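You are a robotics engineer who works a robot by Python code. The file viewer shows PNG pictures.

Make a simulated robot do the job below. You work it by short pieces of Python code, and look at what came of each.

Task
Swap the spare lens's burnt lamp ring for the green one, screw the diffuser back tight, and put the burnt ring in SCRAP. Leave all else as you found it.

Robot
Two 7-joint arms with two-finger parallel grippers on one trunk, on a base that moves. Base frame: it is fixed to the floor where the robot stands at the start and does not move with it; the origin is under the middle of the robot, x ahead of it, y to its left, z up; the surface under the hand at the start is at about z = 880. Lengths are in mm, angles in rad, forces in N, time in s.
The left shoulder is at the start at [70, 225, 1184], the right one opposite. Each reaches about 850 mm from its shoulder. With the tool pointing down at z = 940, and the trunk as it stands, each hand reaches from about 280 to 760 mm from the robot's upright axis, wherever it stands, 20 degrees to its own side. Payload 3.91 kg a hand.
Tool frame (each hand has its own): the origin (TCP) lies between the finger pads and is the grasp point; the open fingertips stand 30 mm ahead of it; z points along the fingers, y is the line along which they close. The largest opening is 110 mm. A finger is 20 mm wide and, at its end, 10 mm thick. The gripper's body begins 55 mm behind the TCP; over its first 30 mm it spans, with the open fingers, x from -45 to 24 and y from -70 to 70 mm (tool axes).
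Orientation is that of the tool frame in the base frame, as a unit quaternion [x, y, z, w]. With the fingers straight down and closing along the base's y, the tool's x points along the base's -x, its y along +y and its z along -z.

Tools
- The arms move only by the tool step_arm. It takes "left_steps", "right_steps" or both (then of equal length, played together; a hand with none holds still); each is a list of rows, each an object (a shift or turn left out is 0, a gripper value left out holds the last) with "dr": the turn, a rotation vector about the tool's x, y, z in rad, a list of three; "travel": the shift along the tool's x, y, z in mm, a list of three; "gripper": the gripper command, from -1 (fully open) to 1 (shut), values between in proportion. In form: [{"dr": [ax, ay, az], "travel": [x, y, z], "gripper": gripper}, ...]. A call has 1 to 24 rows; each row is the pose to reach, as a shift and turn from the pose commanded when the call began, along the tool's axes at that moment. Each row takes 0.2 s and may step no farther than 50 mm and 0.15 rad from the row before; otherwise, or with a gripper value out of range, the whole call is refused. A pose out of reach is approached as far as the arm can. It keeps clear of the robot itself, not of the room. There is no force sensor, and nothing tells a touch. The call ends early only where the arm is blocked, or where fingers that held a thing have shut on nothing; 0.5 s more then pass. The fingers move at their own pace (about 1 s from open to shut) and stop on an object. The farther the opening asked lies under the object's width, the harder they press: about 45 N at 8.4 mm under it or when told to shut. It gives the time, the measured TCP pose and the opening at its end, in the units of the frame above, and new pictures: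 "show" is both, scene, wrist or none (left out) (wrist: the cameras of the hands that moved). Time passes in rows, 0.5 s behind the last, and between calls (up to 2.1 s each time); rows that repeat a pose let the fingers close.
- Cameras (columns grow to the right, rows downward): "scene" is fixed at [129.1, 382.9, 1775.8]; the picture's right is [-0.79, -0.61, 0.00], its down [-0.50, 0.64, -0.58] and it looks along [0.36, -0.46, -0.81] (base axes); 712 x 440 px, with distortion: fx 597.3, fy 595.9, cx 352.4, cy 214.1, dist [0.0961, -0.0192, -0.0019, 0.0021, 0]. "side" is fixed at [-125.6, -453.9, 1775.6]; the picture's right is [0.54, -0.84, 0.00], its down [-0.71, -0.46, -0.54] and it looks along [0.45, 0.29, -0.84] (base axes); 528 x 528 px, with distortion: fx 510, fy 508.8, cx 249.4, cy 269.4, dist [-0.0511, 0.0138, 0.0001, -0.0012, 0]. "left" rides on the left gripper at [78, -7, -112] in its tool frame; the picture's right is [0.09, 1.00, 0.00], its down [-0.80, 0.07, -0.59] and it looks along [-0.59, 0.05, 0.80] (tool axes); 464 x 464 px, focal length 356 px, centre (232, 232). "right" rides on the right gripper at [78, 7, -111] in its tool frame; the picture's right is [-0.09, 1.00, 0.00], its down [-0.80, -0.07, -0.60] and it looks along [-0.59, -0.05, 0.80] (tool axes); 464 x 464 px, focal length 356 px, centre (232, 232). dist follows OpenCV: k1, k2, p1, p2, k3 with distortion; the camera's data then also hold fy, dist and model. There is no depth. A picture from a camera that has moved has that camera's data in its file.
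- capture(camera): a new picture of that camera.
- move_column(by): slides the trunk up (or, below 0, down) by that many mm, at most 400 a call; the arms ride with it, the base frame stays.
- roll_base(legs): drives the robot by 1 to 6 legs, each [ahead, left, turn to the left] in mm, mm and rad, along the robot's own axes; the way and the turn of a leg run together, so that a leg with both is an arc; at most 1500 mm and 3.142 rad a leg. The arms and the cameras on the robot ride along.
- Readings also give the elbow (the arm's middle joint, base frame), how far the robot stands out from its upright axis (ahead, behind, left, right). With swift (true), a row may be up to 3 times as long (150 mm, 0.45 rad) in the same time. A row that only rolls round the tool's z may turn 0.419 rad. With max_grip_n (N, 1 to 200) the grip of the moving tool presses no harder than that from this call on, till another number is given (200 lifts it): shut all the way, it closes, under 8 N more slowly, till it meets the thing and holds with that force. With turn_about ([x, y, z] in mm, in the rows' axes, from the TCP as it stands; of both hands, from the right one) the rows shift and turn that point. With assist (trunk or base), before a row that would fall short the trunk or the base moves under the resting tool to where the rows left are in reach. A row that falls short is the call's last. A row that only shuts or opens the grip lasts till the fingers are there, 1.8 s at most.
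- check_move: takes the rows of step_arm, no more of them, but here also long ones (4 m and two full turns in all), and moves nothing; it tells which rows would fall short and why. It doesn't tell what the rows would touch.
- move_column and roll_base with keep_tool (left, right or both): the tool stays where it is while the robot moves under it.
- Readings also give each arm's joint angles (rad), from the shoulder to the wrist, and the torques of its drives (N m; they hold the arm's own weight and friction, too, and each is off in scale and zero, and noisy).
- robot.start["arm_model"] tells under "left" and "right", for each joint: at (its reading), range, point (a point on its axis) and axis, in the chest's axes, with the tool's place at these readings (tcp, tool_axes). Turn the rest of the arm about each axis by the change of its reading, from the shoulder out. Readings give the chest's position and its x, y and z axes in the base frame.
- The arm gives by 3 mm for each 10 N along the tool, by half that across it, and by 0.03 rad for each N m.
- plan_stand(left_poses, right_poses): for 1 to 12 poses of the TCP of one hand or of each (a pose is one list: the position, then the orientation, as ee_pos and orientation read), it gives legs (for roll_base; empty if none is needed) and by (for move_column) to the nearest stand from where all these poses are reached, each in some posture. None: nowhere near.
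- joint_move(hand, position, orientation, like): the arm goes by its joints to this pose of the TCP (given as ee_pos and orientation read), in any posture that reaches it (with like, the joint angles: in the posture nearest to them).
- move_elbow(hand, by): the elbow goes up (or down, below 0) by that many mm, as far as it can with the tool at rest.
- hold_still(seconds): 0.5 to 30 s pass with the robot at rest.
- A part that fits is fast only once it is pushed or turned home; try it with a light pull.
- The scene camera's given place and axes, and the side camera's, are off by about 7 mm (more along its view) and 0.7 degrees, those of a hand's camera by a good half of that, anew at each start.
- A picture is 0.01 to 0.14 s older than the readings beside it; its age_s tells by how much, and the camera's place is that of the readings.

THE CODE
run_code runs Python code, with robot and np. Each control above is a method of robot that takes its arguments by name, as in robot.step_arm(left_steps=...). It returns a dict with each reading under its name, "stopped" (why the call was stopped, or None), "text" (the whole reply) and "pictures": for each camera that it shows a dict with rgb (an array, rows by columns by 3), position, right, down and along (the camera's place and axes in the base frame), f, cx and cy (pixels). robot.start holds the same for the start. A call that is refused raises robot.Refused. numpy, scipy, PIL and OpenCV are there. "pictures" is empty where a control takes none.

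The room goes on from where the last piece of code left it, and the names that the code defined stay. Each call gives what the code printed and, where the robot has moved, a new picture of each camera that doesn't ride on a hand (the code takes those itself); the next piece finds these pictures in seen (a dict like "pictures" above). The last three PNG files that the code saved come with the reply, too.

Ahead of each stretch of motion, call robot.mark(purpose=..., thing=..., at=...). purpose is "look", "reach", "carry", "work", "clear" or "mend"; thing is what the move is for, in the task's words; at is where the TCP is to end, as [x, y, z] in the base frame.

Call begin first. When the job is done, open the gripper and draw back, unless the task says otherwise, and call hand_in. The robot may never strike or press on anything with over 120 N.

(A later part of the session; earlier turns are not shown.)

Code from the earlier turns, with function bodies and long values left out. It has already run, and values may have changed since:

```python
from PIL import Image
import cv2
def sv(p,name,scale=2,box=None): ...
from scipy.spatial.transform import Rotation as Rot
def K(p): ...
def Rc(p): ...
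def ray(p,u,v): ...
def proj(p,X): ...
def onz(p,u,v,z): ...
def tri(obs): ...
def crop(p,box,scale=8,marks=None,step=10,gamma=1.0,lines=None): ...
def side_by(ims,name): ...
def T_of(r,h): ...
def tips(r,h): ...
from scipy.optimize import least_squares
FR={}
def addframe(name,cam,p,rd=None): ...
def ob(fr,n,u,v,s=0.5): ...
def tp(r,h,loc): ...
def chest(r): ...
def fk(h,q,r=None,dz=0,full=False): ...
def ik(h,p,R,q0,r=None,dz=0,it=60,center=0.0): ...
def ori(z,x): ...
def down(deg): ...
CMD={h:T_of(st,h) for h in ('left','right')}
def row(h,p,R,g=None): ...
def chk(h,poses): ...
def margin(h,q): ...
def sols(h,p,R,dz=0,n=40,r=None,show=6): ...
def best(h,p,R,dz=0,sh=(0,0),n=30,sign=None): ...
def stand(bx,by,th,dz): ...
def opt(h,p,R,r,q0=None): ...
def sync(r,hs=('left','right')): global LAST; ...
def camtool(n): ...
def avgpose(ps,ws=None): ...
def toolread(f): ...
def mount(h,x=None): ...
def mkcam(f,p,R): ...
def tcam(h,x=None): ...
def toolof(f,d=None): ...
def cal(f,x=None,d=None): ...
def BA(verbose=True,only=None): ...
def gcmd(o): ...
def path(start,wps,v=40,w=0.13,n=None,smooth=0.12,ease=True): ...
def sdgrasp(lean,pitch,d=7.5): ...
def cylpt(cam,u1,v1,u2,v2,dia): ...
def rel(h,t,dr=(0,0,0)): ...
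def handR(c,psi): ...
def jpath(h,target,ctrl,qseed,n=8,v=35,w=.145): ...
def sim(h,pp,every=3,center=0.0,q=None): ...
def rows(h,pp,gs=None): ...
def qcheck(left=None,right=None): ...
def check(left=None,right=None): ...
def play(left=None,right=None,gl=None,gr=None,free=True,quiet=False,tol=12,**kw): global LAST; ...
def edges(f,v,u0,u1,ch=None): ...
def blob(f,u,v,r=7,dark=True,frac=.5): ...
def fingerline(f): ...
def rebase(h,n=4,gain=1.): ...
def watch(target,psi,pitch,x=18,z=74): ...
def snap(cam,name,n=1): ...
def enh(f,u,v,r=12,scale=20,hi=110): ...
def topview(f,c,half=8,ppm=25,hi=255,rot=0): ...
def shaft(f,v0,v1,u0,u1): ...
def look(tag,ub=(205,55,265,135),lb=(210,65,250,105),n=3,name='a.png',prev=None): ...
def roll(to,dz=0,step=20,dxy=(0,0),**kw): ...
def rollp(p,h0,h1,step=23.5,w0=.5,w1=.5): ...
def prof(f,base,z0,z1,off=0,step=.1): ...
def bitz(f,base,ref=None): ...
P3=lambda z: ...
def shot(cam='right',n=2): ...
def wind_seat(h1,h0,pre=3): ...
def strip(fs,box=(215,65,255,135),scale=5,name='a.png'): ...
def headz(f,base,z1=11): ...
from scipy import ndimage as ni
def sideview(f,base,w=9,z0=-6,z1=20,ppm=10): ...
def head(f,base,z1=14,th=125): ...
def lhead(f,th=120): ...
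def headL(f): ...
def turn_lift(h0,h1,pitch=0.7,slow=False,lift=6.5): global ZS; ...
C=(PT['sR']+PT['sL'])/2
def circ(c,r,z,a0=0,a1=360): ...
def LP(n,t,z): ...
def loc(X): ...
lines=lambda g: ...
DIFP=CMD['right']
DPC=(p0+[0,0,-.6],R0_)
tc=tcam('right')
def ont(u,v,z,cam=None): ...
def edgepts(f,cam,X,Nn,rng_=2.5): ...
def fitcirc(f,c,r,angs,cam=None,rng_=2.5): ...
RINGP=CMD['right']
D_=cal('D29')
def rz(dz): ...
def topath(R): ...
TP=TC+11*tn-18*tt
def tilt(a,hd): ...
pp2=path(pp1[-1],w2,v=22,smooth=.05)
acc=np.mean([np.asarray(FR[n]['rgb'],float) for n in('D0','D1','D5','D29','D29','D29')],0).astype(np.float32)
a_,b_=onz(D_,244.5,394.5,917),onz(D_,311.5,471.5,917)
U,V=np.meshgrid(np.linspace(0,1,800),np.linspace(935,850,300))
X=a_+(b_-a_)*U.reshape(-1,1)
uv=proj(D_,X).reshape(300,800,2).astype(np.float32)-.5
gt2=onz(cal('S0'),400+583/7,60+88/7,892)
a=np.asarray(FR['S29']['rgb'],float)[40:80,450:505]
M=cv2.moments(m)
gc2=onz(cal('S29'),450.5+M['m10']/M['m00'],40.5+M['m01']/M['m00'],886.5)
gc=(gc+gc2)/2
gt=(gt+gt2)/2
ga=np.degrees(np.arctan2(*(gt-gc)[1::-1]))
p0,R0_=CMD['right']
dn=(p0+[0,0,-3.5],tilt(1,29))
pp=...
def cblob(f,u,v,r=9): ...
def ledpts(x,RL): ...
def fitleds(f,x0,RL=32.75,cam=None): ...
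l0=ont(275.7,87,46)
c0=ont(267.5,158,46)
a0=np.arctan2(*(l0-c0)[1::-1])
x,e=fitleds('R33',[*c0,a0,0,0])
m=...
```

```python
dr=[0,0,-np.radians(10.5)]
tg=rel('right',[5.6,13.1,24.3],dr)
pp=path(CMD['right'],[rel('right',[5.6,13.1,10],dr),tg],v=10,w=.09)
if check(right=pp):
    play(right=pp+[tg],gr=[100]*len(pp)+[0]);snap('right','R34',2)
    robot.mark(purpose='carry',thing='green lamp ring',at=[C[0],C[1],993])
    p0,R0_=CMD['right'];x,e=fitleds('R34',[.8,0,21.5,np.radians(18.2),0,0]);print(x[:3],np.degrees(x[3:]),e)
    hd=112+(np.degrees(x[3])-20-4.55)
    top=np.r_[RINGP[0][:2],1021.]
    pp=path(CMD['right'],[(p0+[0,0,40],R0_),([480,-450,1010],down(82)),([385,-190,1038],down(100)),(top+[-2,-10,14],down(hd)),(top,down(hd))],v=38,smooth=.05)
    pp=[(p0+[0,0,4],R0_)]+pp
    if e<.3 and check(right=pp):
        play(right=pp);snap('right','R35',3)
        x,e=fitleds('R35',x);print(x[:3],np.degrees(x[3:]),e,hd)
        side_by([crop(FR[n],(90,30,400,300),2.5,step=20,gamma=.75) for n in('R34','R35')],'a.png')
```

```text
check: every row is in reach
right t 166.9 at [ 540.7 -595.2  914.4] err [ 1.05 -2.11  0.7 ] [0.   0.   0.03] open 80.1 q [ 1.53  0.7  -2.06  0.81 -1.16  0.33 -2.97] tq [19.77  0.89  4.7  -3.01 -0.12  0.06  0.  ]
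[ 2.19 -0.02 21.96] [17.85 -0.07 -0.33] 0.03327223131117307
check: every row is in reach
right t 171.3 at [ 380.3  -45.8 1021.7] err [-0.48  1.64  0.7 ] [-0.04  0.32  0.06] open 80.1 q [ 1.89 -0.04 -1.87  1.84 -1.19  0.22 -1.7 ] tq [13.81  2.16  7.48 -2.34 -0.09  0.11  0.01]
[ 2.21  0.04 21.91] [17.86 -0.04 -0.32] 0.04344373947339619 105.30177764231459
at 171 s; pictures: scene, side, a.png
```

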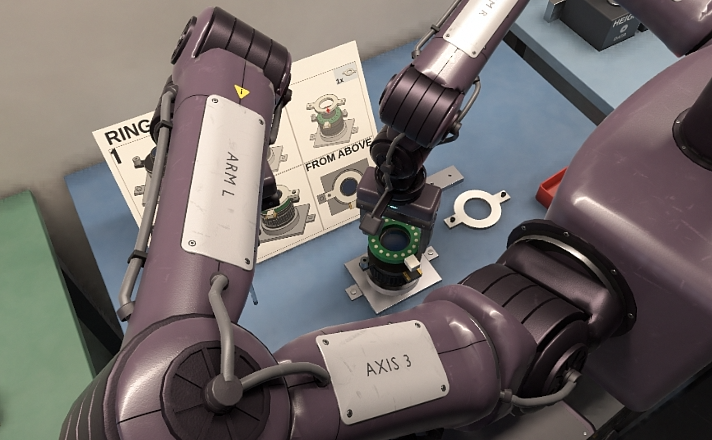

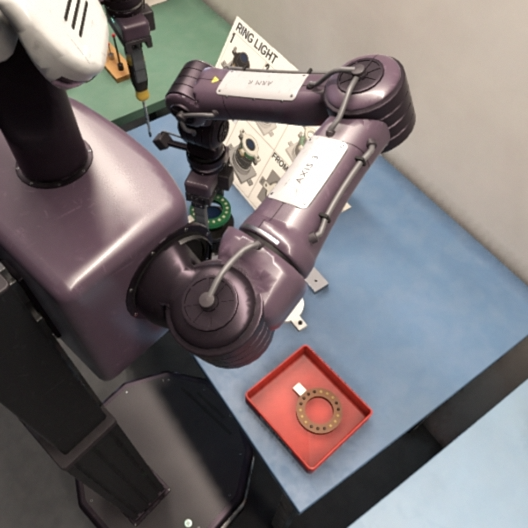

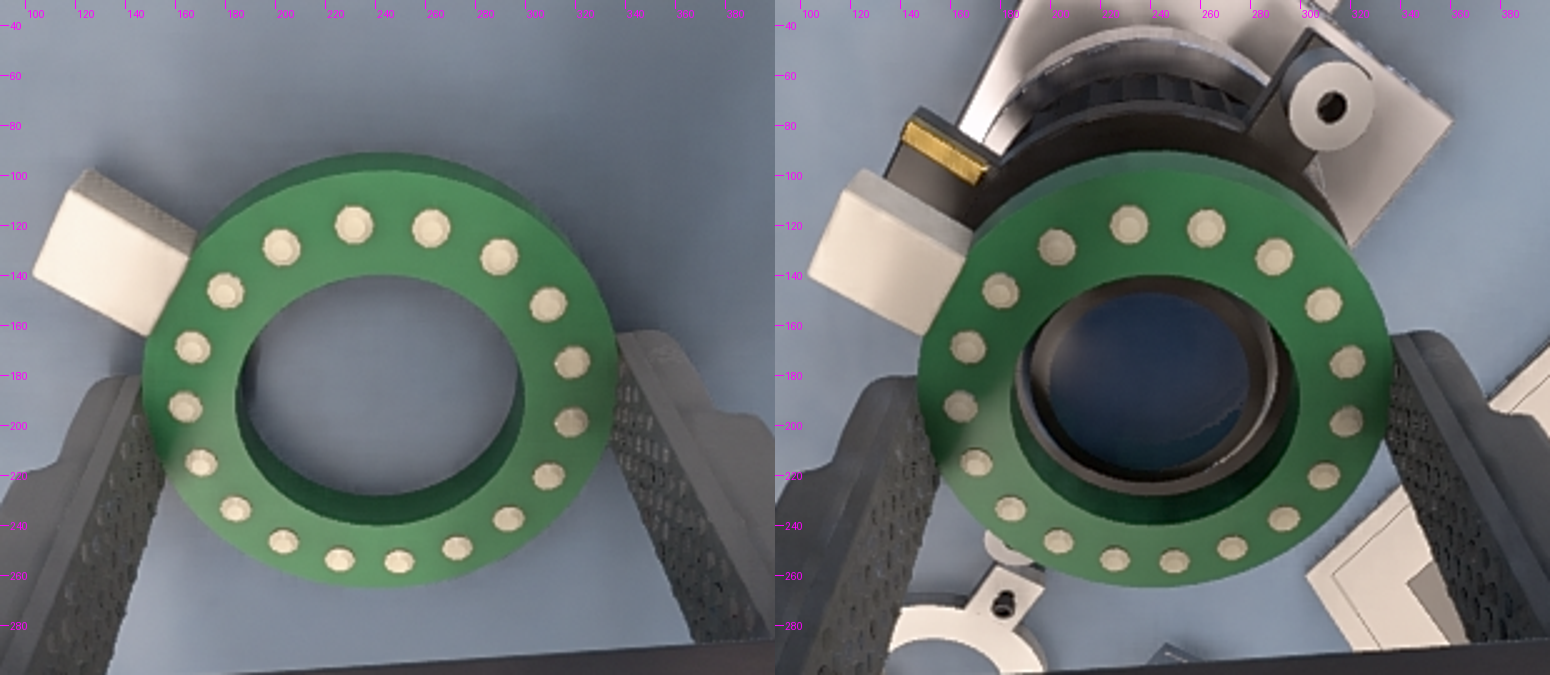

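```python
def posts(f,gl,gr_):
    a,b=blob(f,*gl,11),blob(f,*gr_,7)
    z=least_squares(lambda z:np.linalg.norm(ont(*a[:2],z[0])-ont(*b[:2],z[0]))-111.6,[30.]).x[0];A,B=ont(*a[:2],z),ont(*b[:2],z)
    return (A+B)/2,np.degrees(np.arctan2(*(A-B)[1::-1]))
c28,a28=posts('R28',(343.7,94.5),(168.5,273));c27,a27=posts('R27',(330.5,80),(176.8,244.3));print(c28,a28,c27,a27)
for f,c in(('R28',c28),('R27',c27)):print(f,'glass',fitcirc(f,c+[0,0,-10],18.3,np.r_[0:360:6],rng_=1.5),'post',fitcirc(f,c+55.8*np.array([np.cos(np.radians(a28)),np.sin(np.radians(a28)),0]),8,np.r_[0:360:10],rng_=1.5))
h=blob('R35',312.7,72.5,10)
for z in(47,48,49,50):
    A=ont(*h[:2],z);gl=fitcirc('R35',[0,-1,z-10],18.3,np.r_[0:360:6],rng_=2.2);d=A[:2]-gl[0][:2];print(z,A,gl,np.linalg.norm(d),np.degrees(np.arctan2(d[1],d[0])))
```

```text
[ 0.79 -0.35 21.65] 44.92720385654386 [-0.44  0.47 46.18] 44.89203539838572
R28 glass (array([ 0.18, -0.43, 18.97]), np.float64(0.07403470779666677)) post (array([40.3 , 39.  ,  7.05]), np.float64(0.04896080005349024))
R27 glass (array([-0.99,  0.38, 19.  ]), np.float64(0.05383535139076656)) post (array([39.1 , 39.78,  7.03]), np.float64(0.05187699180728167))
47 [42.45 32.64 47.  ] (array([-0.77, -0.99, 18.48]), np.float64(0.061124619045344275)) 54.75815835369755 37.891829229499564
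48 [42.2  32.83 48.  ] (array([-1.35, -0.99, 18.6 ]), np.float64(0.07470689966355515)) 55.14181582260196 37.830588475854604
49 [41.96 33.02 49.  ] (array([-1.76, -1.02, 18.68]), np.float64(0.15154824034760672)) 55.41426783530101 37.90402607807418
50 [41.72 33.21 50.  ] (array([-1.82, -1.13, 18.55]), np.float64(0.5363837612708942)) 55.453158842846676 38.262566870830675
at 171 s; pictures: none, as the robot has not moved
```

```python
dr=[0,0,np.radians(.25)]
pp=[rel('right',t,dr) for t in([-2.4,-.6,1],[-3.7,-1,3.5],[-3.7,-1,7],[-3.7,-1,11],[-3.7,-1,15.5],[-3.7,-1,20])]
play(right=pp,free=False);snap('right','R36',3)
x,e=fitleds('R36',x);print(x[:3],np.degrees(x[3:]),e)
def guess(z,an=37.9,c=(1.4,0)):return proj(tc,[[c[0]+s*55.8*np.cos(np.radians(an)),c[1]+s*55.8*np.sin(np.radians(an)),z] for s in(1,-1)])
side_by([crop(FR[n],(90,30,400,300),2.5,step=20,gamma=.75) for n in('R36','R28')],'a.png')
print(posts('R36',*guess(31)))
```

```text
right t 173.5 at [ 381.6  -49.6 1000. ] err [ 0.81  1.67 -1.  ] [-0.11  0.23  0.38] open 80.1 q [ 1.85 -0.04 -1.92  1.83 -1.16  0.18 -1.71] tq [14.08  3.61  5.94 -1.96 -0.8  -0.16 -0.02]
[ 2.3   0.04 21.72] [17.87  0.01 -0.27] 0.038858967782431364
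(array([ 1.42, -0.27, 29.34]), np.float64(38.175512517070935))
at 174 s; pictures: scene, side, a.png
```

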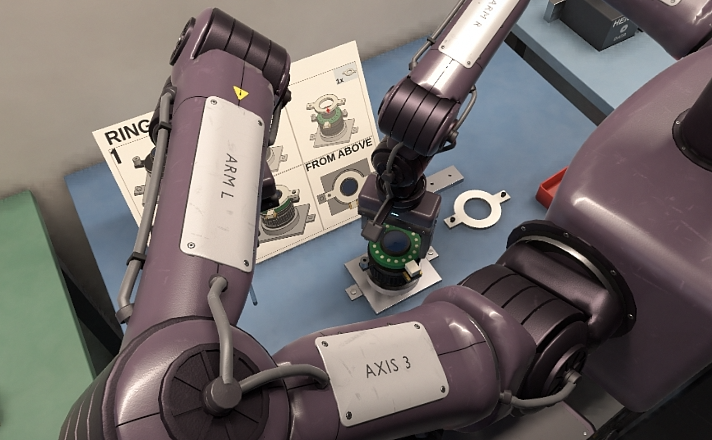

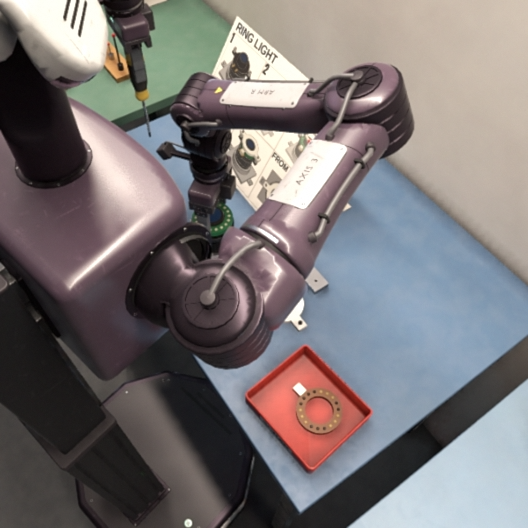

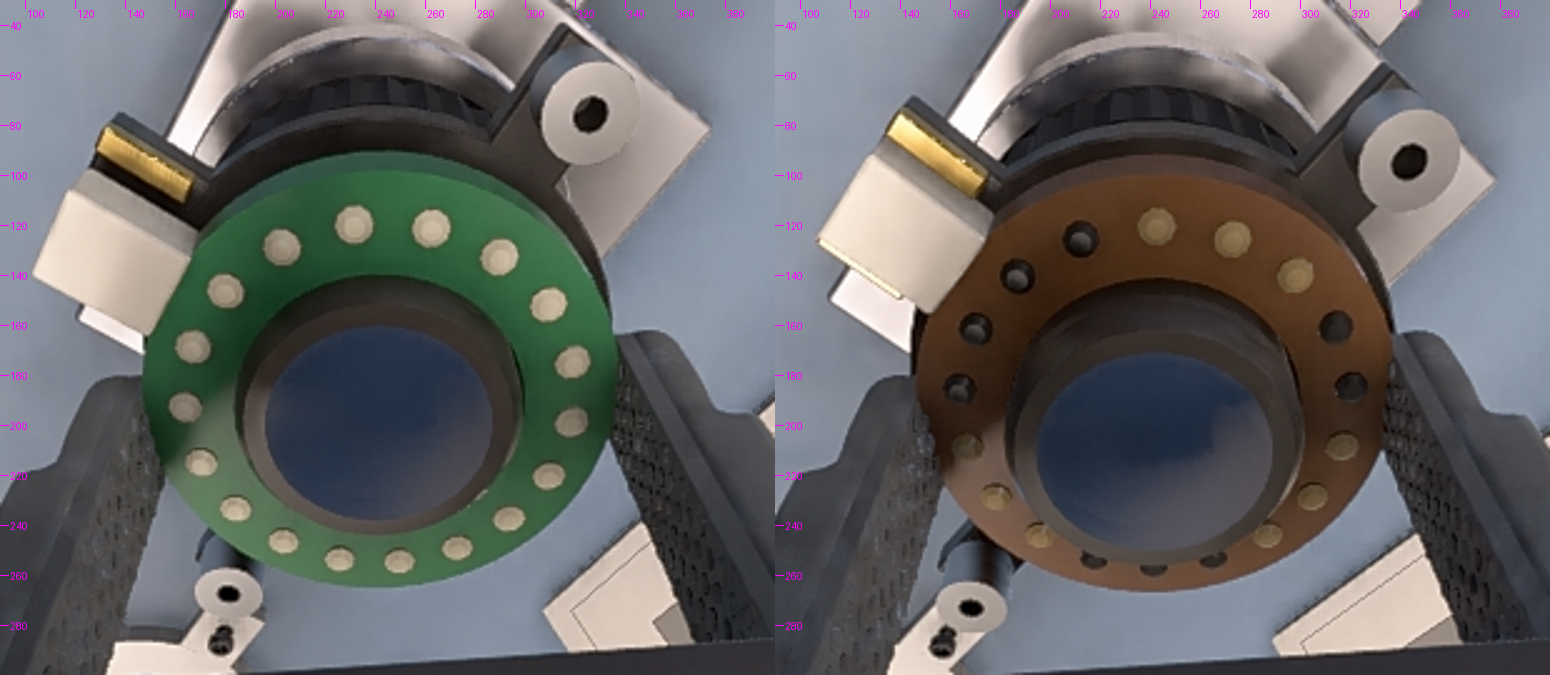

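```python
dr=[0,0,np.radians(.3)]
pp=[rel('right',[.5,-.1,z],dr) for z in(2.5,5.5,8.5,10.5)]
robot.mark(purpose='work',thing='green lamp ring',at=pp[-1][0].tolist())
play(right=pp,free=False);snap('right','R37',3)
def fitleds(f,x0,RL=32.75,cam=None,skip=()):
    cam=cam or tc;x=np.array(x0,float);k=[i for i in range(18) if i not in skip]
    for it in range(2):
        uv=np.array([cblob(f,u,v,9 if v<215 else 7) for u,v in proj(cam,ledpts(x,RL))[k]])
        s=least_squares(lambda x:(proj(cam,ledpts(x,RL))[k]-uv).ravel(),x,loss='cauchy',f_scale=.4);x=s.x
    return x,np.median(np.abs(s.fun))
x,e=fitleds('R37',x,skip=(6,7,8,9,10));print(x[:3],np.degrees(x[3:]),e)
side_by([crop(FR[n],(90,30,400,300),2.5,step=20,gamma=.75) for n in('R37','R28')],'a.png')
print(posts('R37',*guess(21)))
for f in('R37','R28'):print(fitcirc(f,[1.3,0,22.5],40.3,np.r_[110:200:4,235:250:4,55:75:4],rng_=1.2))
```

```text
right t 174.7 at [380.2 -49.6 994.2] err [-0.37  1.22  3.7 ] [0.14 0.18 0.2 ] open 80.1 q [ 1.83 -0.04 -1.93  1.83 -1.15  0.16 -1.71] tq [12.49  1.9   3.89 -1.61 -0.72 -0.35  0.01]
[ 2.4   0.04 21.54] [17.93  0.06 -0.64] 0.08613853307330288
(array([ 1.56, -0.2 , 22.52]), np.float64(37.64306418276038))
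(array([ 1.56, -0.  , 39.62]), np.float64(0.03168209773980735))
(array([ 1.71, -0.02, 40.48]), np.float64(0.04277579381588481))
at 175 s; pictures: scene, side, a.png
```

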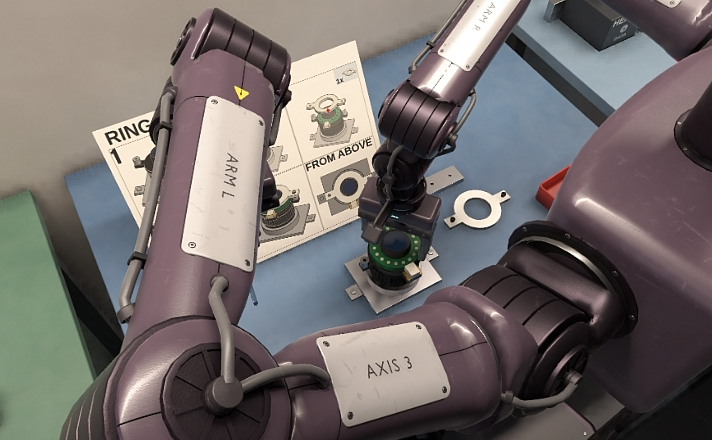

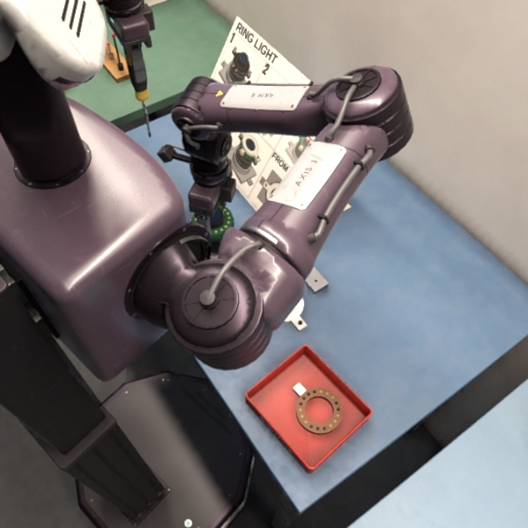

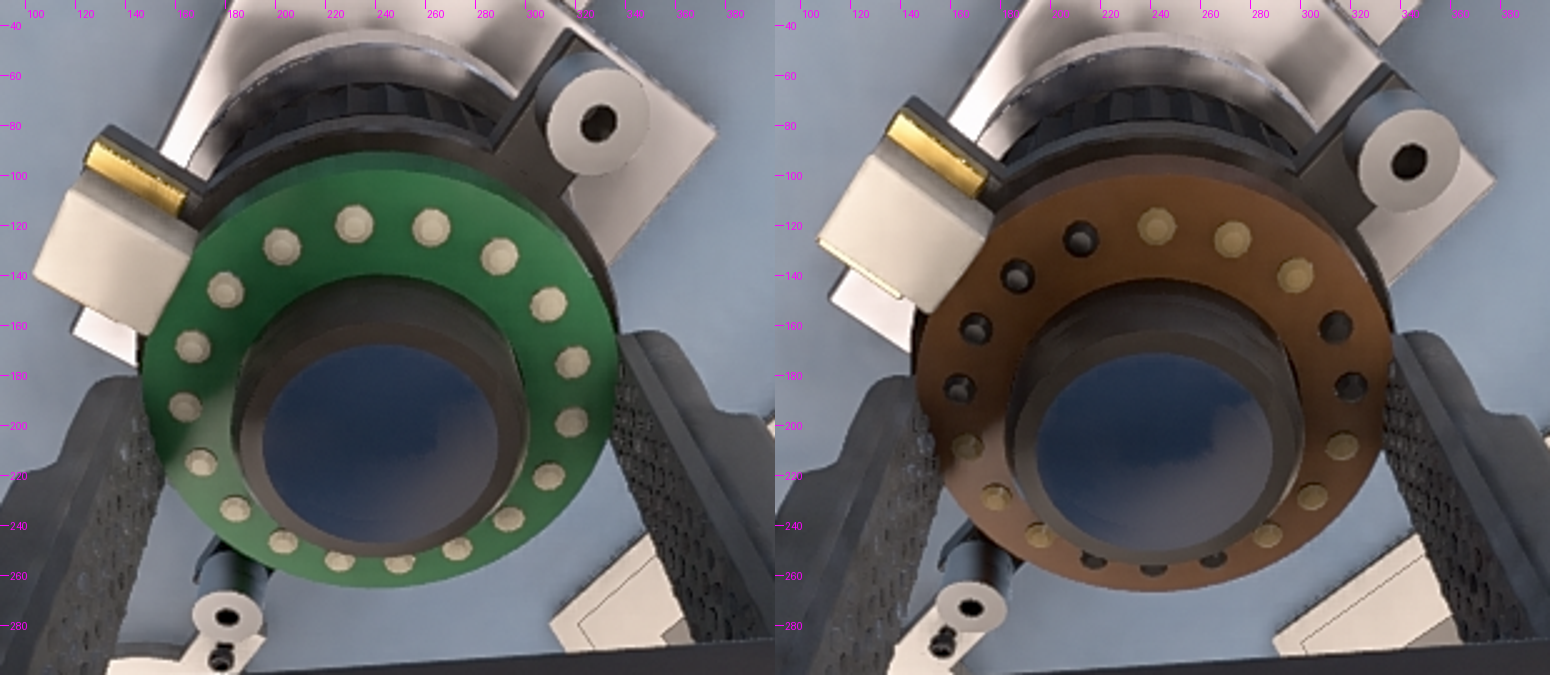

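```python
def ledc(f,u,v,r):
    a=np.asarray(FR[f]['rgb'],np.float32).mean(2);c=np.array([u,v],float)
    for it in range(3):
        pts=[]
        for an in np.radians(np.arange(0,360,15)):
            d=np.array([np.cos(an),np.sin(an)]);rs=np.arange(r*.72,r*1.4,.1);uv=(c+rs[:,None]*d-.5).astype(np.float32)
            pr=cv2.remap(a,uv[None,:,0],uv[None,:,1],cv2.INTER_CUBIC)[0];k=np.abs(pr[8:]-pr[:-8]).argmax()+4;pts.append(c+rs[k]*d)
        c=c+2*(np.mean(pts,0)-c)*.9
    return c
def fitleds2(f,x0,skip=()):
    x=np.array(x0,float);k=[i for i in range(18) if i not in skip]
    for it in range(2):
        X=ledpts(x,32.75)[k];uv=np.array([ledc(f,u,v,2.8*356/((P_-tc['position'])@tc['along'])) for (u,v),P_ in zip(proj(tc,X),X)])
        s=least_squares(lambda x:(proj(tc,ledpts(x,32.75))[k]-uv).ravel(),x,loss='cauchy',f_scale=.3);x=s.x
    print(f,x[:3],np.degrees(x[3:]),np.median(np.abs(s.fun)).round(2));return x
fitleds2('R28',[1.8,0,21.5,np.radians(4.6),0,0],(7,8,9,10,11));fitleds2('R30',[1.8,0,21.5,np.radians(4.6),0,0]);fitleds2('R37',x,(6,7,8,9,10))
fitleds2('R27',[0,.4,46.5,np.radians(4.6),0,0],(7,8,9,10,11))
def posts2(f,c,an):
    for it in range(2):
        P_=[np.r_[fitcirc(f,c+s*55.8*np.array([np.cos(np.radians(an)),np.sin(np.radians(an)),0]),7.03,np.r_[0:360:10],rng_=1.0)[0][:2],c[2]] for s in(1,-1)]
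        a,b=proj(tc,P_);z=least_squares(lambda z:np.linalg.norm(ont(*a,z[0])-ont(*b,z[0]))-111.6,[30.]).x[0];A,B=ont(*a,z),ont(*b,z);c=(A+B)/2;an=np.degrees(np.arctan2(*(A-B)[1::-1]))
    return c,an
print(posts2('R28',c28,a28),posts2('R37',np.array([1.56,-.2,22.5]),37.64),posts2('R27',c27,a27))
```

```text
R28 [ 2.22 -0.03 20.8 ] [ 4.97 -0.85 -0.12] 0.06
R30 [ 2.15 -0.01 21.01] [ 4.89 -1.12 -0.08] 0.07
R37 [ 2.32  0.01 21.7 ] [17.89 -0.08 -0.4 ] 0.02
R27 [ 1.09  0.48 45.03] [ 4.85 -0.93  0.04] 0.12
(array([ 0.77, -0.38, 21.71]), np.float64(44.91432208887523)) (array([ 1.58, -0.25, 22.46]), np.float64(37.58770729877771)) (array([-0.45,  0.44, 46.26]), np.float64(44.88587327289507))
at 175 s; pictures: none, as the robot has not moved
```

```python
robot.mark(purpose='clear',thing='green lamp ring',at=[380,-50,1030])
up=rel('right',[0,0,-3.5])
play(right=[up,up],gr=[None,100],free=False);snap('right','R38',3)
x38=fitleds2('R38',x,(6,7,8,9,10));print(posts2('R38',np.array([1.56,-.2,22.5]),37.64))
robot.mark(purpose='reach',thing='diffuser',at=DPC[0].tolist())
p0,R0_=CMD['right']
pp=path(CMD['right'],[(p0+[0,0,42],R0_),([350,-175,1032],DPC[1]),(DPC[0]+[0,0,80],DPC[1]),(DPC[0]+[0,0,16],DPC[1])],v=32,smooth=.05)
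if check(right=pp):
    play(right=pp);snap('right','R39',3)
    side_by([crop(FR[n],(90,30,400,300),2.5,step=20,gamma=.75) for n in('R38','R39')],'a.png')
def difmodel(x):
    X=[];N=[]
    for a in np.radians(np.r_[65:205:7,245:300:7]):X.append([41.5*np.cos(a-np.pi/4),41.5*np.sin(a-np.pi/4),0]);N.append([np.cos(a-np.pi/4),np.sin(a-np.pi/4),0])
    for a in np.radians(np.r_[-70:70:7]):X.append([24.5*np.cos(a-np.pi/4),24.5*np.sin(a-np.pi/4),0]);N.append([np.cos(a-np.pi/4),np.sin(a-np.pi/4),0])
    for t in np.r_[-7:8:2]:X+=[[66,t,0],[-66,t,0]];N+=[[1,0,0],[1,0,0]]
    for t in np.r_[45:64:2]:X+=[[t,10,0],[-t,10,0]];N+=[[0,1,0],[0,1,0]]
    R=Rot.from_rotvec([x[4],x[5],0])*Rot.from_euler('z',x[3]);return R.apply(X)+x[:3],R.apply(N)
def fitdif(f,x0):
    x=np.array(x0,float)
    for rg in(2.5,1.2,.9):
        X,N=difmodel(x);uv=edgepts(f,tc,X,N,rg);n2=proj(tc,X+N*.1)-proj(tc,X);T_=np.cross(N,[0,0,1]);t2=proj(tc,X+T_*.1)-proj(tc,X);n2=np.c_[t2[:,1],-t2[:,0]];n2/=np.linalg.norm(n2,axis=1)[:,None]
        s=least_squares(lambda x:np.r_[((proj(tc,difmodel(x)[0])-uv)*n2).sum(1),x[4:]*30],x,loss='cauchy',f_scale=.4);x=s.x
    print(f,x[:3],np.degrees(x[3:]),np.median(np.abs(s.fun)).round(2));return x
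x23=fitdif('R23',[0,0,24,np.pi/4,0,0]);fitdif('R26',x23);x39=fitdif('R39',x23+[0,0,16,0,0,0])
```

```text
right t 175.8 at [380.7 -51.1 991.7] err [ 0.13 -0.28 -2.3 ] [0.14 0.18 0.2 ] open 100.2 q [ 1.83 -0.04 -1.93  1.83 -1.15  0.16 -1.71] tq [14.11  2.07  7.02 -1.91 -0.01  0.03 -0.03]
R38 [ 4.12 -0.23 21.2 ] [17.87 -0.12 -0.31] 0.04
(array([ 3.2 , -0.5 , 22.12]), np.float64(37.66026934169061))
check: every row is in reach
right t 179.3 at [ 335.  -248.9  926.2] err [ 2.  -2.9 -1.7] [-0.19  0.13  0.33] open 100.2 q [ 1.74  0.6  -2.19  2.2  -1.07 -0.18 -2.18] tq [12.46 -0.6   5.9   0.94  0.02  0.12 -0.02]
R23 [ 0.15 -0.09 24.29] [44.79 -0.3  -0.27] 0.18
R26 [ 0.1  -0.05 24.41] [44.81 -0.62 -0.44] 0.18
R39 [ 3.27 -0.68 39.31] [44.98 -0.47 -0.36] 0.14
at 179 s; pictures: scene, side, a.png
```

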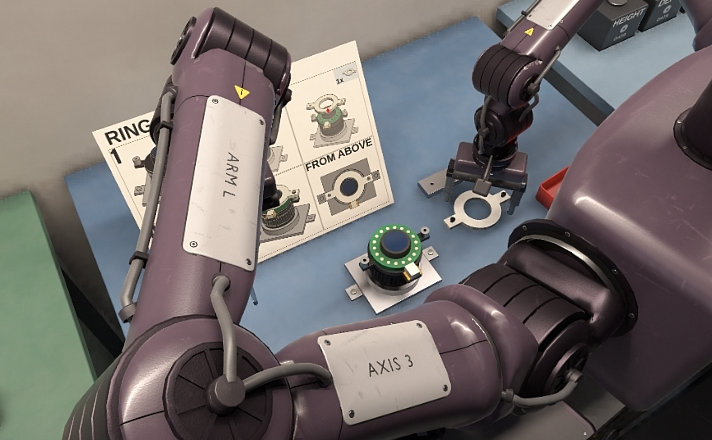

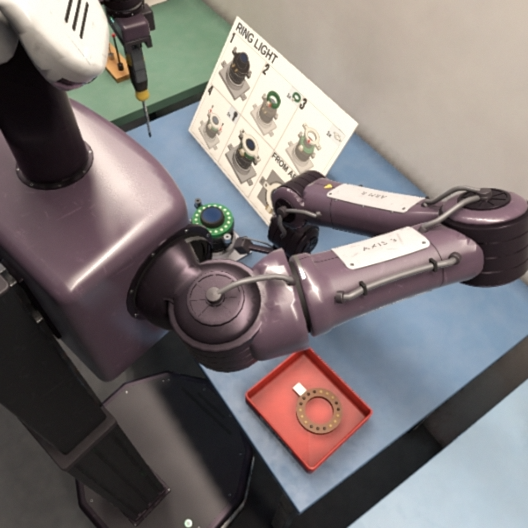

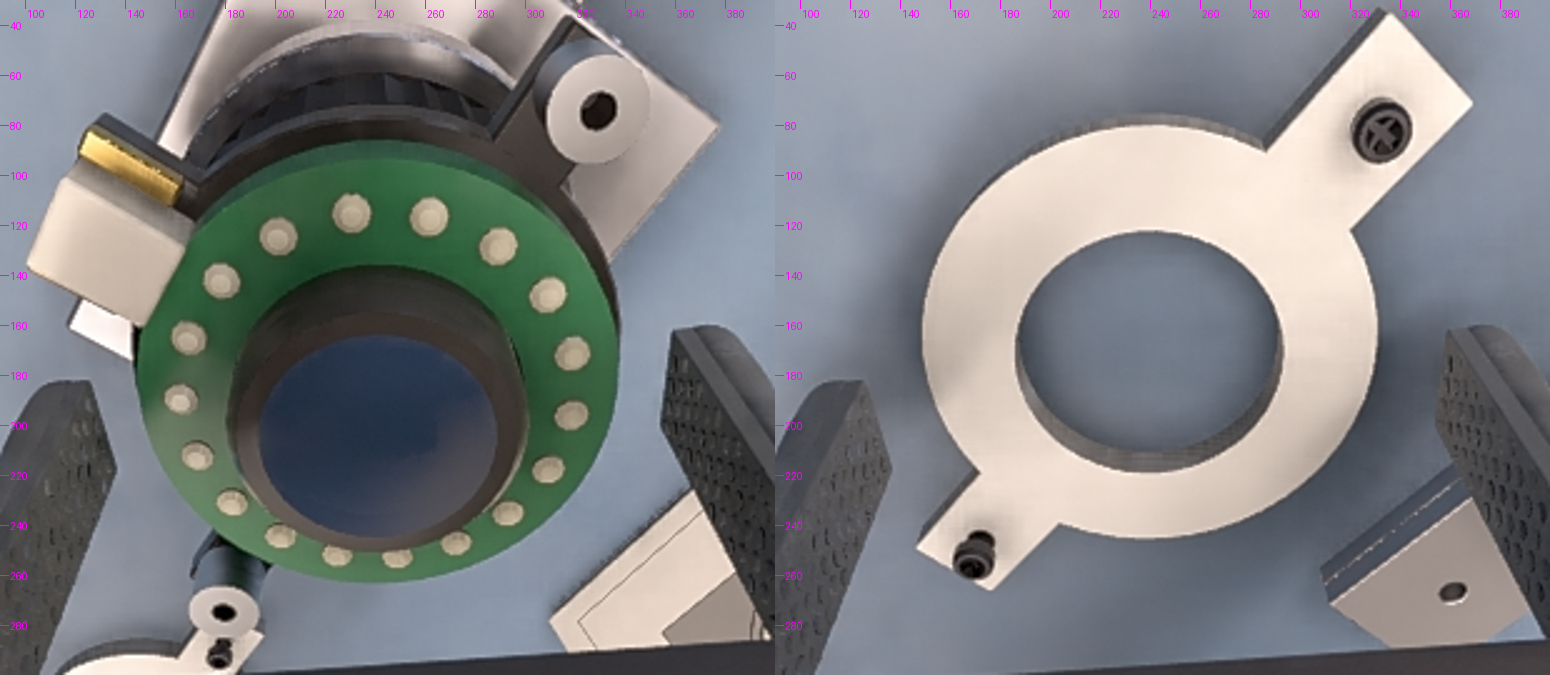

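```python
pp=[rel('right',t) for t in([1.6,-.3,3],[2.8,-.6,8],[2.8,-.6,13],[2.8,-.6,15.3])]
play(right=pp+[pp[-1]],gr=[94]*len(pp)+[0],max_grip_n=25);snap('right','R40',2);xd=fitdif('R40',x23)
robot.mark(purpose='carry',thing='diffuser',at=DIFP[0].tolist())
p0,R0_=CMD['right'];top=DIFP[0]+[0,-2,16]
pp=[(p0+[0,0,3],R0_),(p0+[0,0,9],R0_)];pp+=path(pp[-1],[(p0+[0,0,85],R0_),([350,-175,1035],R0_),(top+[-2,-8,14],R0_),(top,R0_)],v=24,smooth=.05)
if abs(xd[2]-24.3)<1.3 and check(right=pp):
    play(right=pp);snap('right','R41',3);xd=fitdif('R41',xd)
    side_by([crop(FR[n],(90,30,400,300),2.5,step=20,gamma=.75) for n in('R41','R23')],'a.png')
```

```text
right t 181.7 at [ 332.2 -243.5  912.1] err [ 0.81  0.13 -0.5 ] [-0.09  0.06  0.33] open 80.3 q [ 1.7   0.57 -2.2   2.18 -1.04 -0.21 -2.18] tq [13.29  0.08  5.62  1.5  -0.07 -0.05  0.  ]
R40 [-2.92 -0.49 26.53] [44.36 -1.81 -4.27] 0.42
at 182 s; pictures: scene, side
```

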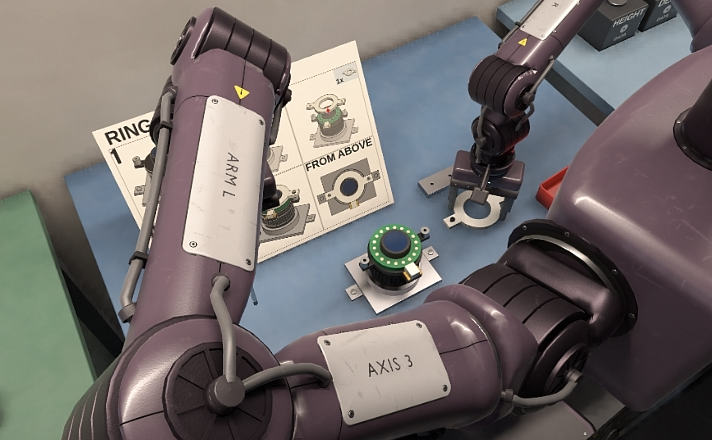

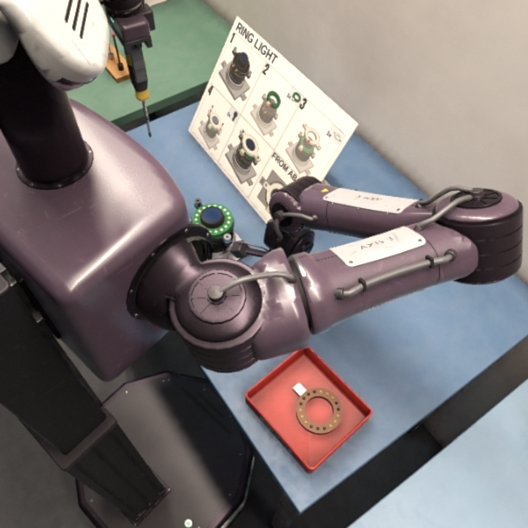

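```python
xd=fitdif('R40',x23+[-2.3,0,.7,0,0,0])
side_by([crop(FR[n],(90,30,400,300),2.5,step=20,gamma=.75) for n in('R40','R25')],'a.png')
```

```text
R40 [-3.58 -0.07 24.79] [44.95 -0.24 -0.45] 0.21
at 182 s; pictures: a.png
```

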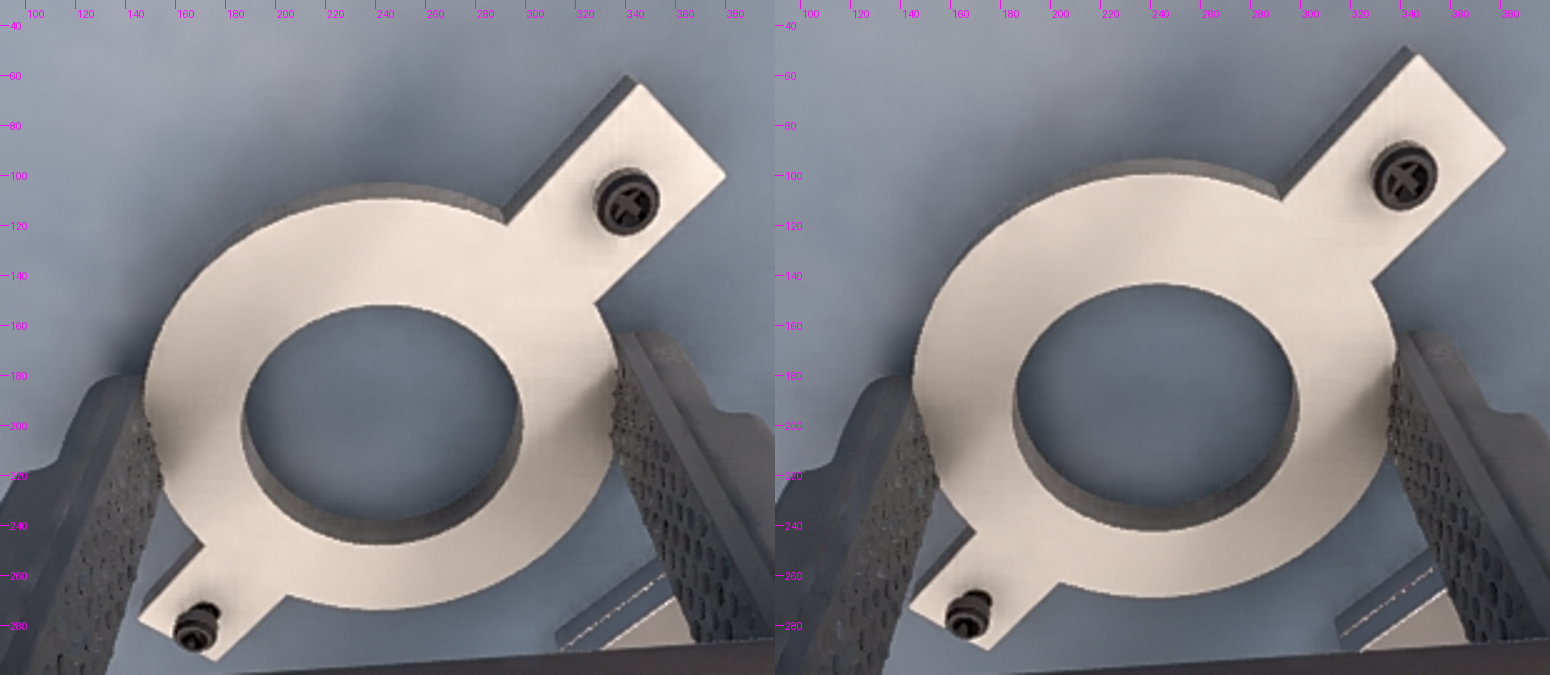

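```python
p0,R0_=CMD['right'];top=DIFP[0]+R0_.apply([3.0,0,0])+[0,0,17]
pp=[(p0+[0,0,3],R0_),(p0+[0,0,9],R0_)];pp+=path(pp[-1],[(p0+[0,0,85],R0_),([350,-175,1035],R0_),(top+[-2,-8,16],R0_),(top+[0,0,8],R0_)],v=24,smooth=.05)
pp+=[(top+[0,0,z],R0_) for z in(5,2.8,1.2,0)]
if check(right=pp):
    play(right=pp);snap('right','R41',3);xd=fitdif('R41',xd)
    side_by([crop(FR[n],(90,30,400,300),2.5,step=20,gamma=.75) for n in('R41','R23')],'a.png')
```

```text
check: every row is in reach
right t 186.7 at [ 379.2  -42.  1020.9] err [ 0.06  2.44 -0.1 ] [-0.09  0.06  0.33] open 80.3 q [ 1.86 -0.04 -1.85  1.84 -1.21  0.2  -1.82] tq [14.26  3.11  7.57 -1.72 -0.06 -0.04  0.07]
R41 [-3.52 -0.11 24.62] [44.86 -0.17 -0.19] 0.2
at 187 s; pictures: scene, side, a.png
```

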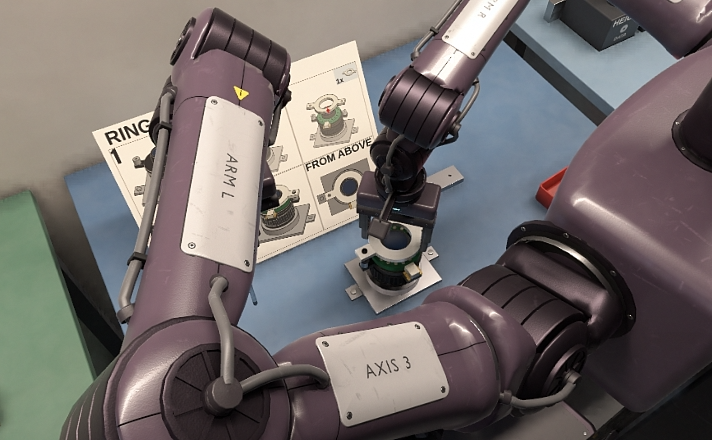

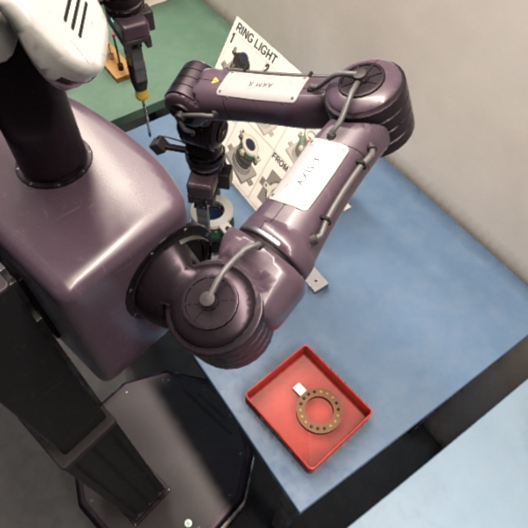

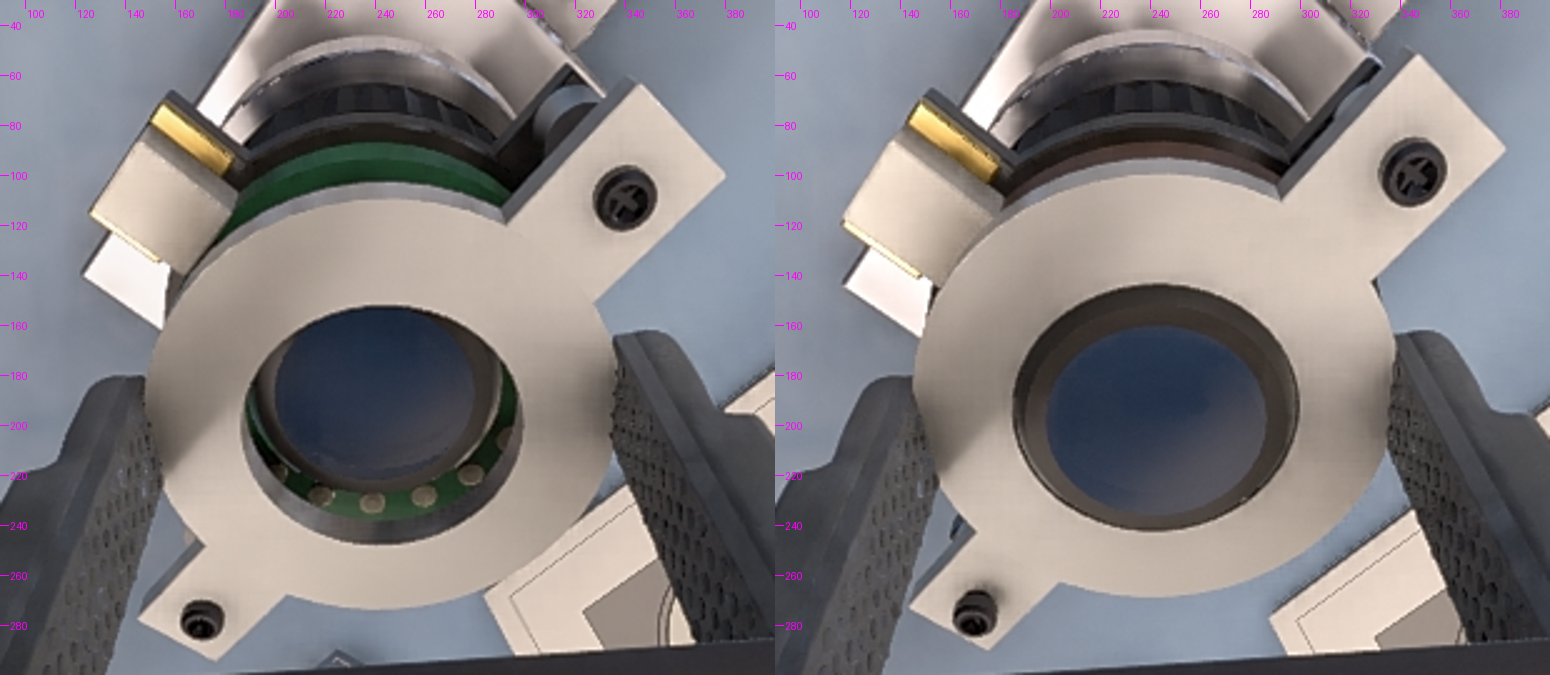

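```python
def corner(f,u,v,w=4):
    a=np.asarray(FR[f]['rgb'],np.float32).mean(2);p=np.array([[[u-.5,v-.5]]],np.float32)
    cv2.cornerSubPix(a,p,(w,w),(-1,-1),(3,40,.01));return p[0,0]+.5
def lens2tool(x,X):return (Rot.from_rotvec([x[4],x[5],0])*Rot.from_euler('z',x[3])).apply(X)+x[:3]
x27=np.r_[-.45,.44,46.26,np.radians(44.886),0,0];x28=np.r_[.77,-.38,21.71,np.radians(44.914),0,0]
LF=[]
for uv,dz in[((122.5,137),85),((286.7,267.7),89.5)]:
    X=ont(*corner('R27',*uv),46.26+dz);LF.append(Rot.from_euler('z',-x27[3]).apply(X-x27[:3]))
LF=np.array(LF)
def fitlens(f,x0,angs=np.r_[0:360:6]):
    x=np.array(x0,float);a=np.radians(angs)
    for rg in(2.,1.):
        c=lens2tool(x,[0,0,-11.1]);N=np.c_[np.cos(a),np.sin(a),0*a];uv=edgepts(f,tc,c+18.85*N,N,rg)
        cu=np.array([corner(f,*p,5) for p in proj(tc,lens2tool(x,LF))])
        def res(x):
            c=lens2tool(x,[0,0,-11.1]);return np.r_[[2*(np.linalg.norm(ont(u,v,c[2])-c)-18.85) for u,v in uv],2*(proj(tc,lens2tool(x,LF))-cu).ravel(),x[4:]*80]
        s=least_squares(res,x,loss='soft_l1',f_scale=.4,x_scale=[1,1,1,.01,.01,.01]);x=s.x
    print(f,'lens',x[:3],np.degrees(x[3:]),np.median(np.abs(s.fun)).round(2),s.fun[-6:-2]);return x
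fitlens('R27',x27);fitlens('R28',x28);l23=fitlens('R23',x28+[-.6,0,10.6,0,0,0])
l41=fitlens('R41',[-5.5,-.5,49.5,x27[3],0,0],np.r_[50:310:6])
```

```text
R27 lens [-0.32  0.43 45.89] [44.88 -0.03  0.04] 0.1 [-0.21 -0.14  0.19  0.13]
R28 lens [ 0.99 -0.39 21.22] [44.87 -0.06  0.03] 0.1 [-0.17 -0.11  0.15  0.1 ]
R23 lens [-0.33  0.06 33.11] [44.9   0.02  0.02] 0.12 [-0.16 -0.12  0.16  0.11]
R41 lens [-4.42 -1.29 48.97] [44.98  0.03  0.49] 0.31 [-0.66 -0.33  0.6   0.41]
at 187 s; pictures: none, as the robot has not moved
```

```python
pp=[rel('right',t) for t in([-.4,-.7,1.5],[-.6,-1,4.5],[-.6,-1,7.5],[-.6,-1,9.5])]
play(right=pp,free=False);snap('right','R42',3);xd=fitdif('R42',xd);l42=fitlens('R42',[-3.7,-.2,39.5,x27[3],0,0],np.r_[30:330:6])
side_by([crop(FR[n],(90,30,400,300),2.5,step=20,gamma=.75) for n in('R42','R24')],'a.png');fitlens('R24',l23+[0,0,7,0,0,0]);
```

```text
right t 187.8 at [ 376.4  -45.1 1012.7] err [-2.04  0.27  1.2 ] [0.22 0.13 0.33] open 80.3 q [ 1.85 -0.04 -1.87  1.84 -1.2   0.18 -1.82] tq [13.18  2.62  5.79 -1.45 -0.55 -0.06  0.07]
R42 [-3.52 -0.09 24.62] [44.83 -0.25 -0.23] 0.21
R42 lens [-2.11  0.11 35.27] [44.83  0.04  0.85] 0.79 [-7.66 -0.45  2.29  0.58]
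R24 lens [-0.16  0.08 39.9 ] [44.91 -0.01  0.04] 0.11 [-0.18 -0.13  0.17  0.12]
at 188 s; pictures: scene, side, a.png
```

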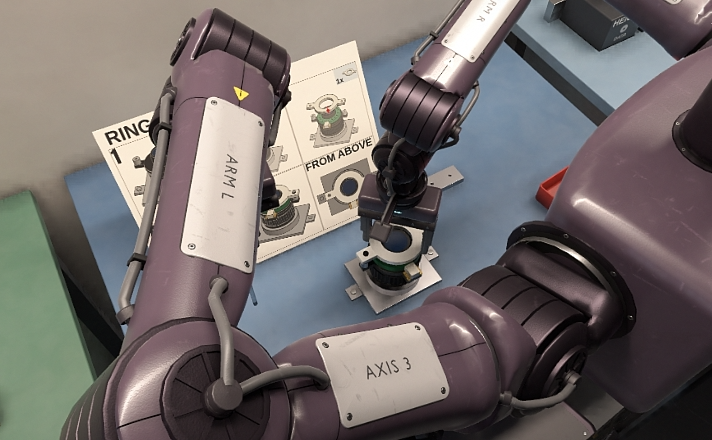

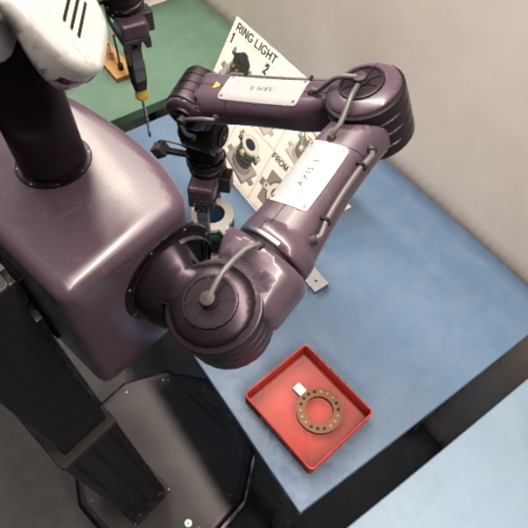

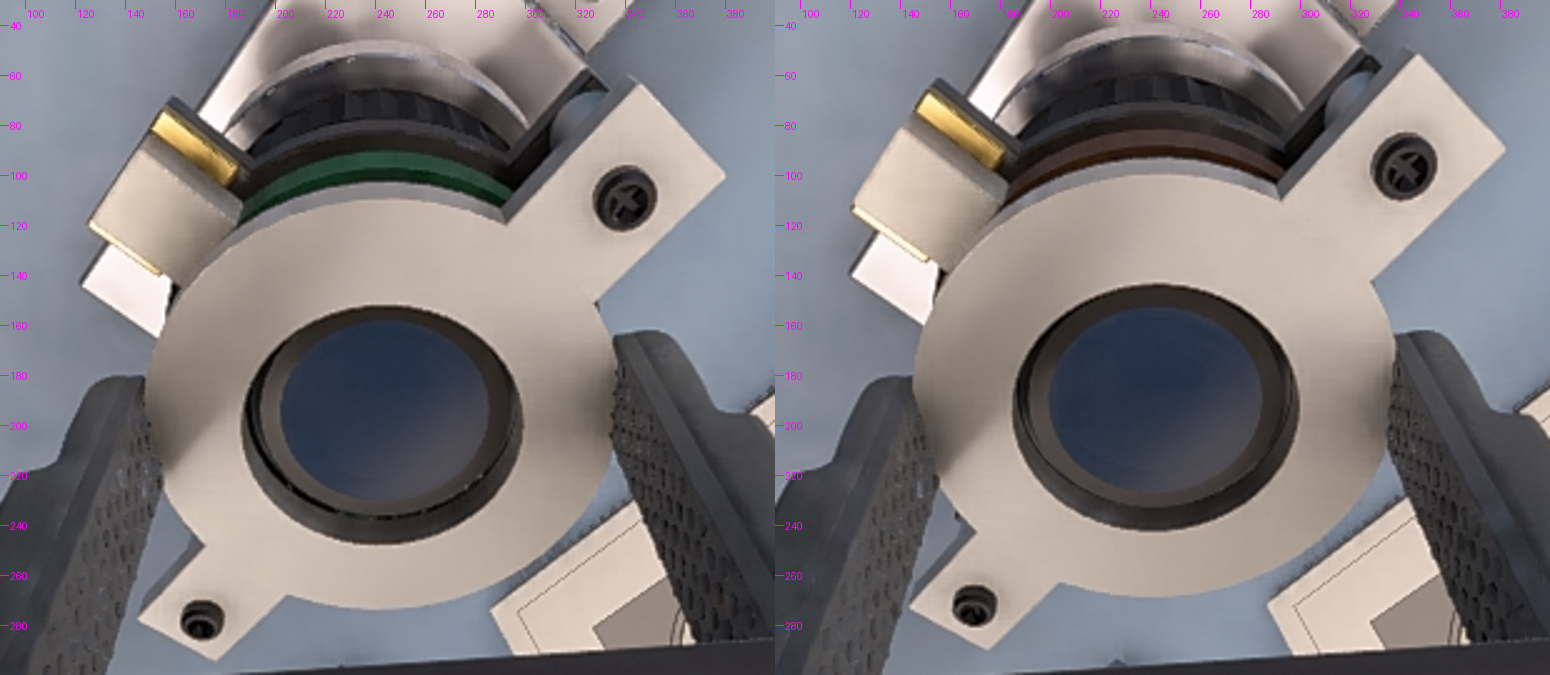

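```python
l42=fitlens('R42',[-3.0,.7,41,x27[3],0,0],np.r_[0:360:6]);print(corner('R42',122,144,5),corner('R42',286,274,5),proj(tc,lens2tool(l42,LF)))
```

```text
R42 lens [-3.41  0.6  41.43] [45.08  0.16 -0.21] 0.14 [-0.48 -0.44  0.59  0.21]
[122.73 144.07] [285.91 274.06] [[122.49 143.85]
 [286.2  274.17]]
at 188 s; pictures: none, as the robot has not moved
```

```python
dr=[0,0,np.radians(.15)]
pp=[rel('right',t,dr) for t in([.3,.7,1],[.3,.7,3],[.3,.7,5],[.3,.7,7],[.3,.7,8.3])]
play(right=pp,free=False);snap('right','R43',3);xd=fitdif('R43',xd);l43=fitlens('R43',[-3.6,0,33.3,x27[3],0,0],np.r_[0:360:6])
side_by([crop(FR[n],(90,30,400,300),2.5,step=20,gamma=.75) for n in('R43','R23')],'a.png')
def screws(f,xd,hs=(2.2,5,6.5)):
    for s,r_ in((1,17),(-1,13)):
        uv=proj(tc,lens2tool(xd,[s*55.8,0,-5]));b=blob(f,*uv,r_)
        print(f,s,np.round(b,2),[ (h,Rot.from_euler('z',-xd[3]).apply(ont(b[0],b[1],xd[2]-h)-xd[:3])[:2].round(2).tolist()) for h in hs])
screws('R43',xd);screws('R23',x23);screws('R42',xd);screws('R24',x23);screws('R40',xd)
```

```text
right t 189.0 at [ 378.1  -44.1 1005.2] err [-0.87  0.73  2.  ] [0.16 0.03 0.01] open 80.3 q [ 1.83 -0.05 -1.89  1.83 -1.19  0.17 -1.82] tq [12.14  3.22  4.59 -1.12 -0.44 -0.33  0.01]
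R43 [-3.42 -0.16 24.51] [44.83 -0.31 -0.22] 0.2
R43 lens [-3.75 -0.17 33.61] [44.7   0.31 -0.07] 0.1 [-0.06 -0.13  0.12  0.07]
R43 1 [342.71 107.42  26.42] [(2.2, [55.51, 0.36]), (5, [55.64, -0.85]), (6.5, [55.71, -1.51])]
R43 -1 [171.37 279.77  17.73] [(2.2, [-56.38, 0.65]), (5, [-53.85, -0.57]), (6.5, [-52.49, -1.23])]
R23 1 [344.97  98.83  27.06] [(2.2, [55.43, 1.03]), (5, [55.51, -0.15]), (6.5, [55.55, -0.78])]
R23 -1 [170.37 275.29  18.11] [(2.2, [-56.47, 0.88]), (5, [-53.99, -0.3]), (6.5, [-52.66, -0.93])]
R42 1 [339.81 109.4   25.68] [(2.2, [54.37, 0.11]), (5, [54.53, -1.11]), (6.5, [54.61, -1.76])]
R42 -1 [171.04 277.99  16.83] [(2.2, [-55.44, -0.17]), (5, [-52.93, -1.38]), (6.5, [-51.58, -2.02])]
R24 1 [341.54  96.63  26.48] [(2.2, [55.15, -0.5]), (5, [55.24, -1.65]), (6.5, [55.28, -2.27])]
R24 -1 [169.93 272.14  17.18] [(2.2, [-54.81, -0.48]), (5, [-52.36, -1.63]), (6.5, [-51.05, -2.25])]
R40 1 [340.47 110.82  26.53] [(2.2, [54.19, 0.69]), (5, [54.35, -0.54]), (6.5, [54.43, -1.2])]
R40 -1 [168.98 281.03  18.96] [(2.2, [-57.89, 0.21]), (5, [-55.33, -1.0]), (6.5, [-53.96, -1.66])]
at 189 s; pictures: scene, side, a.png
```

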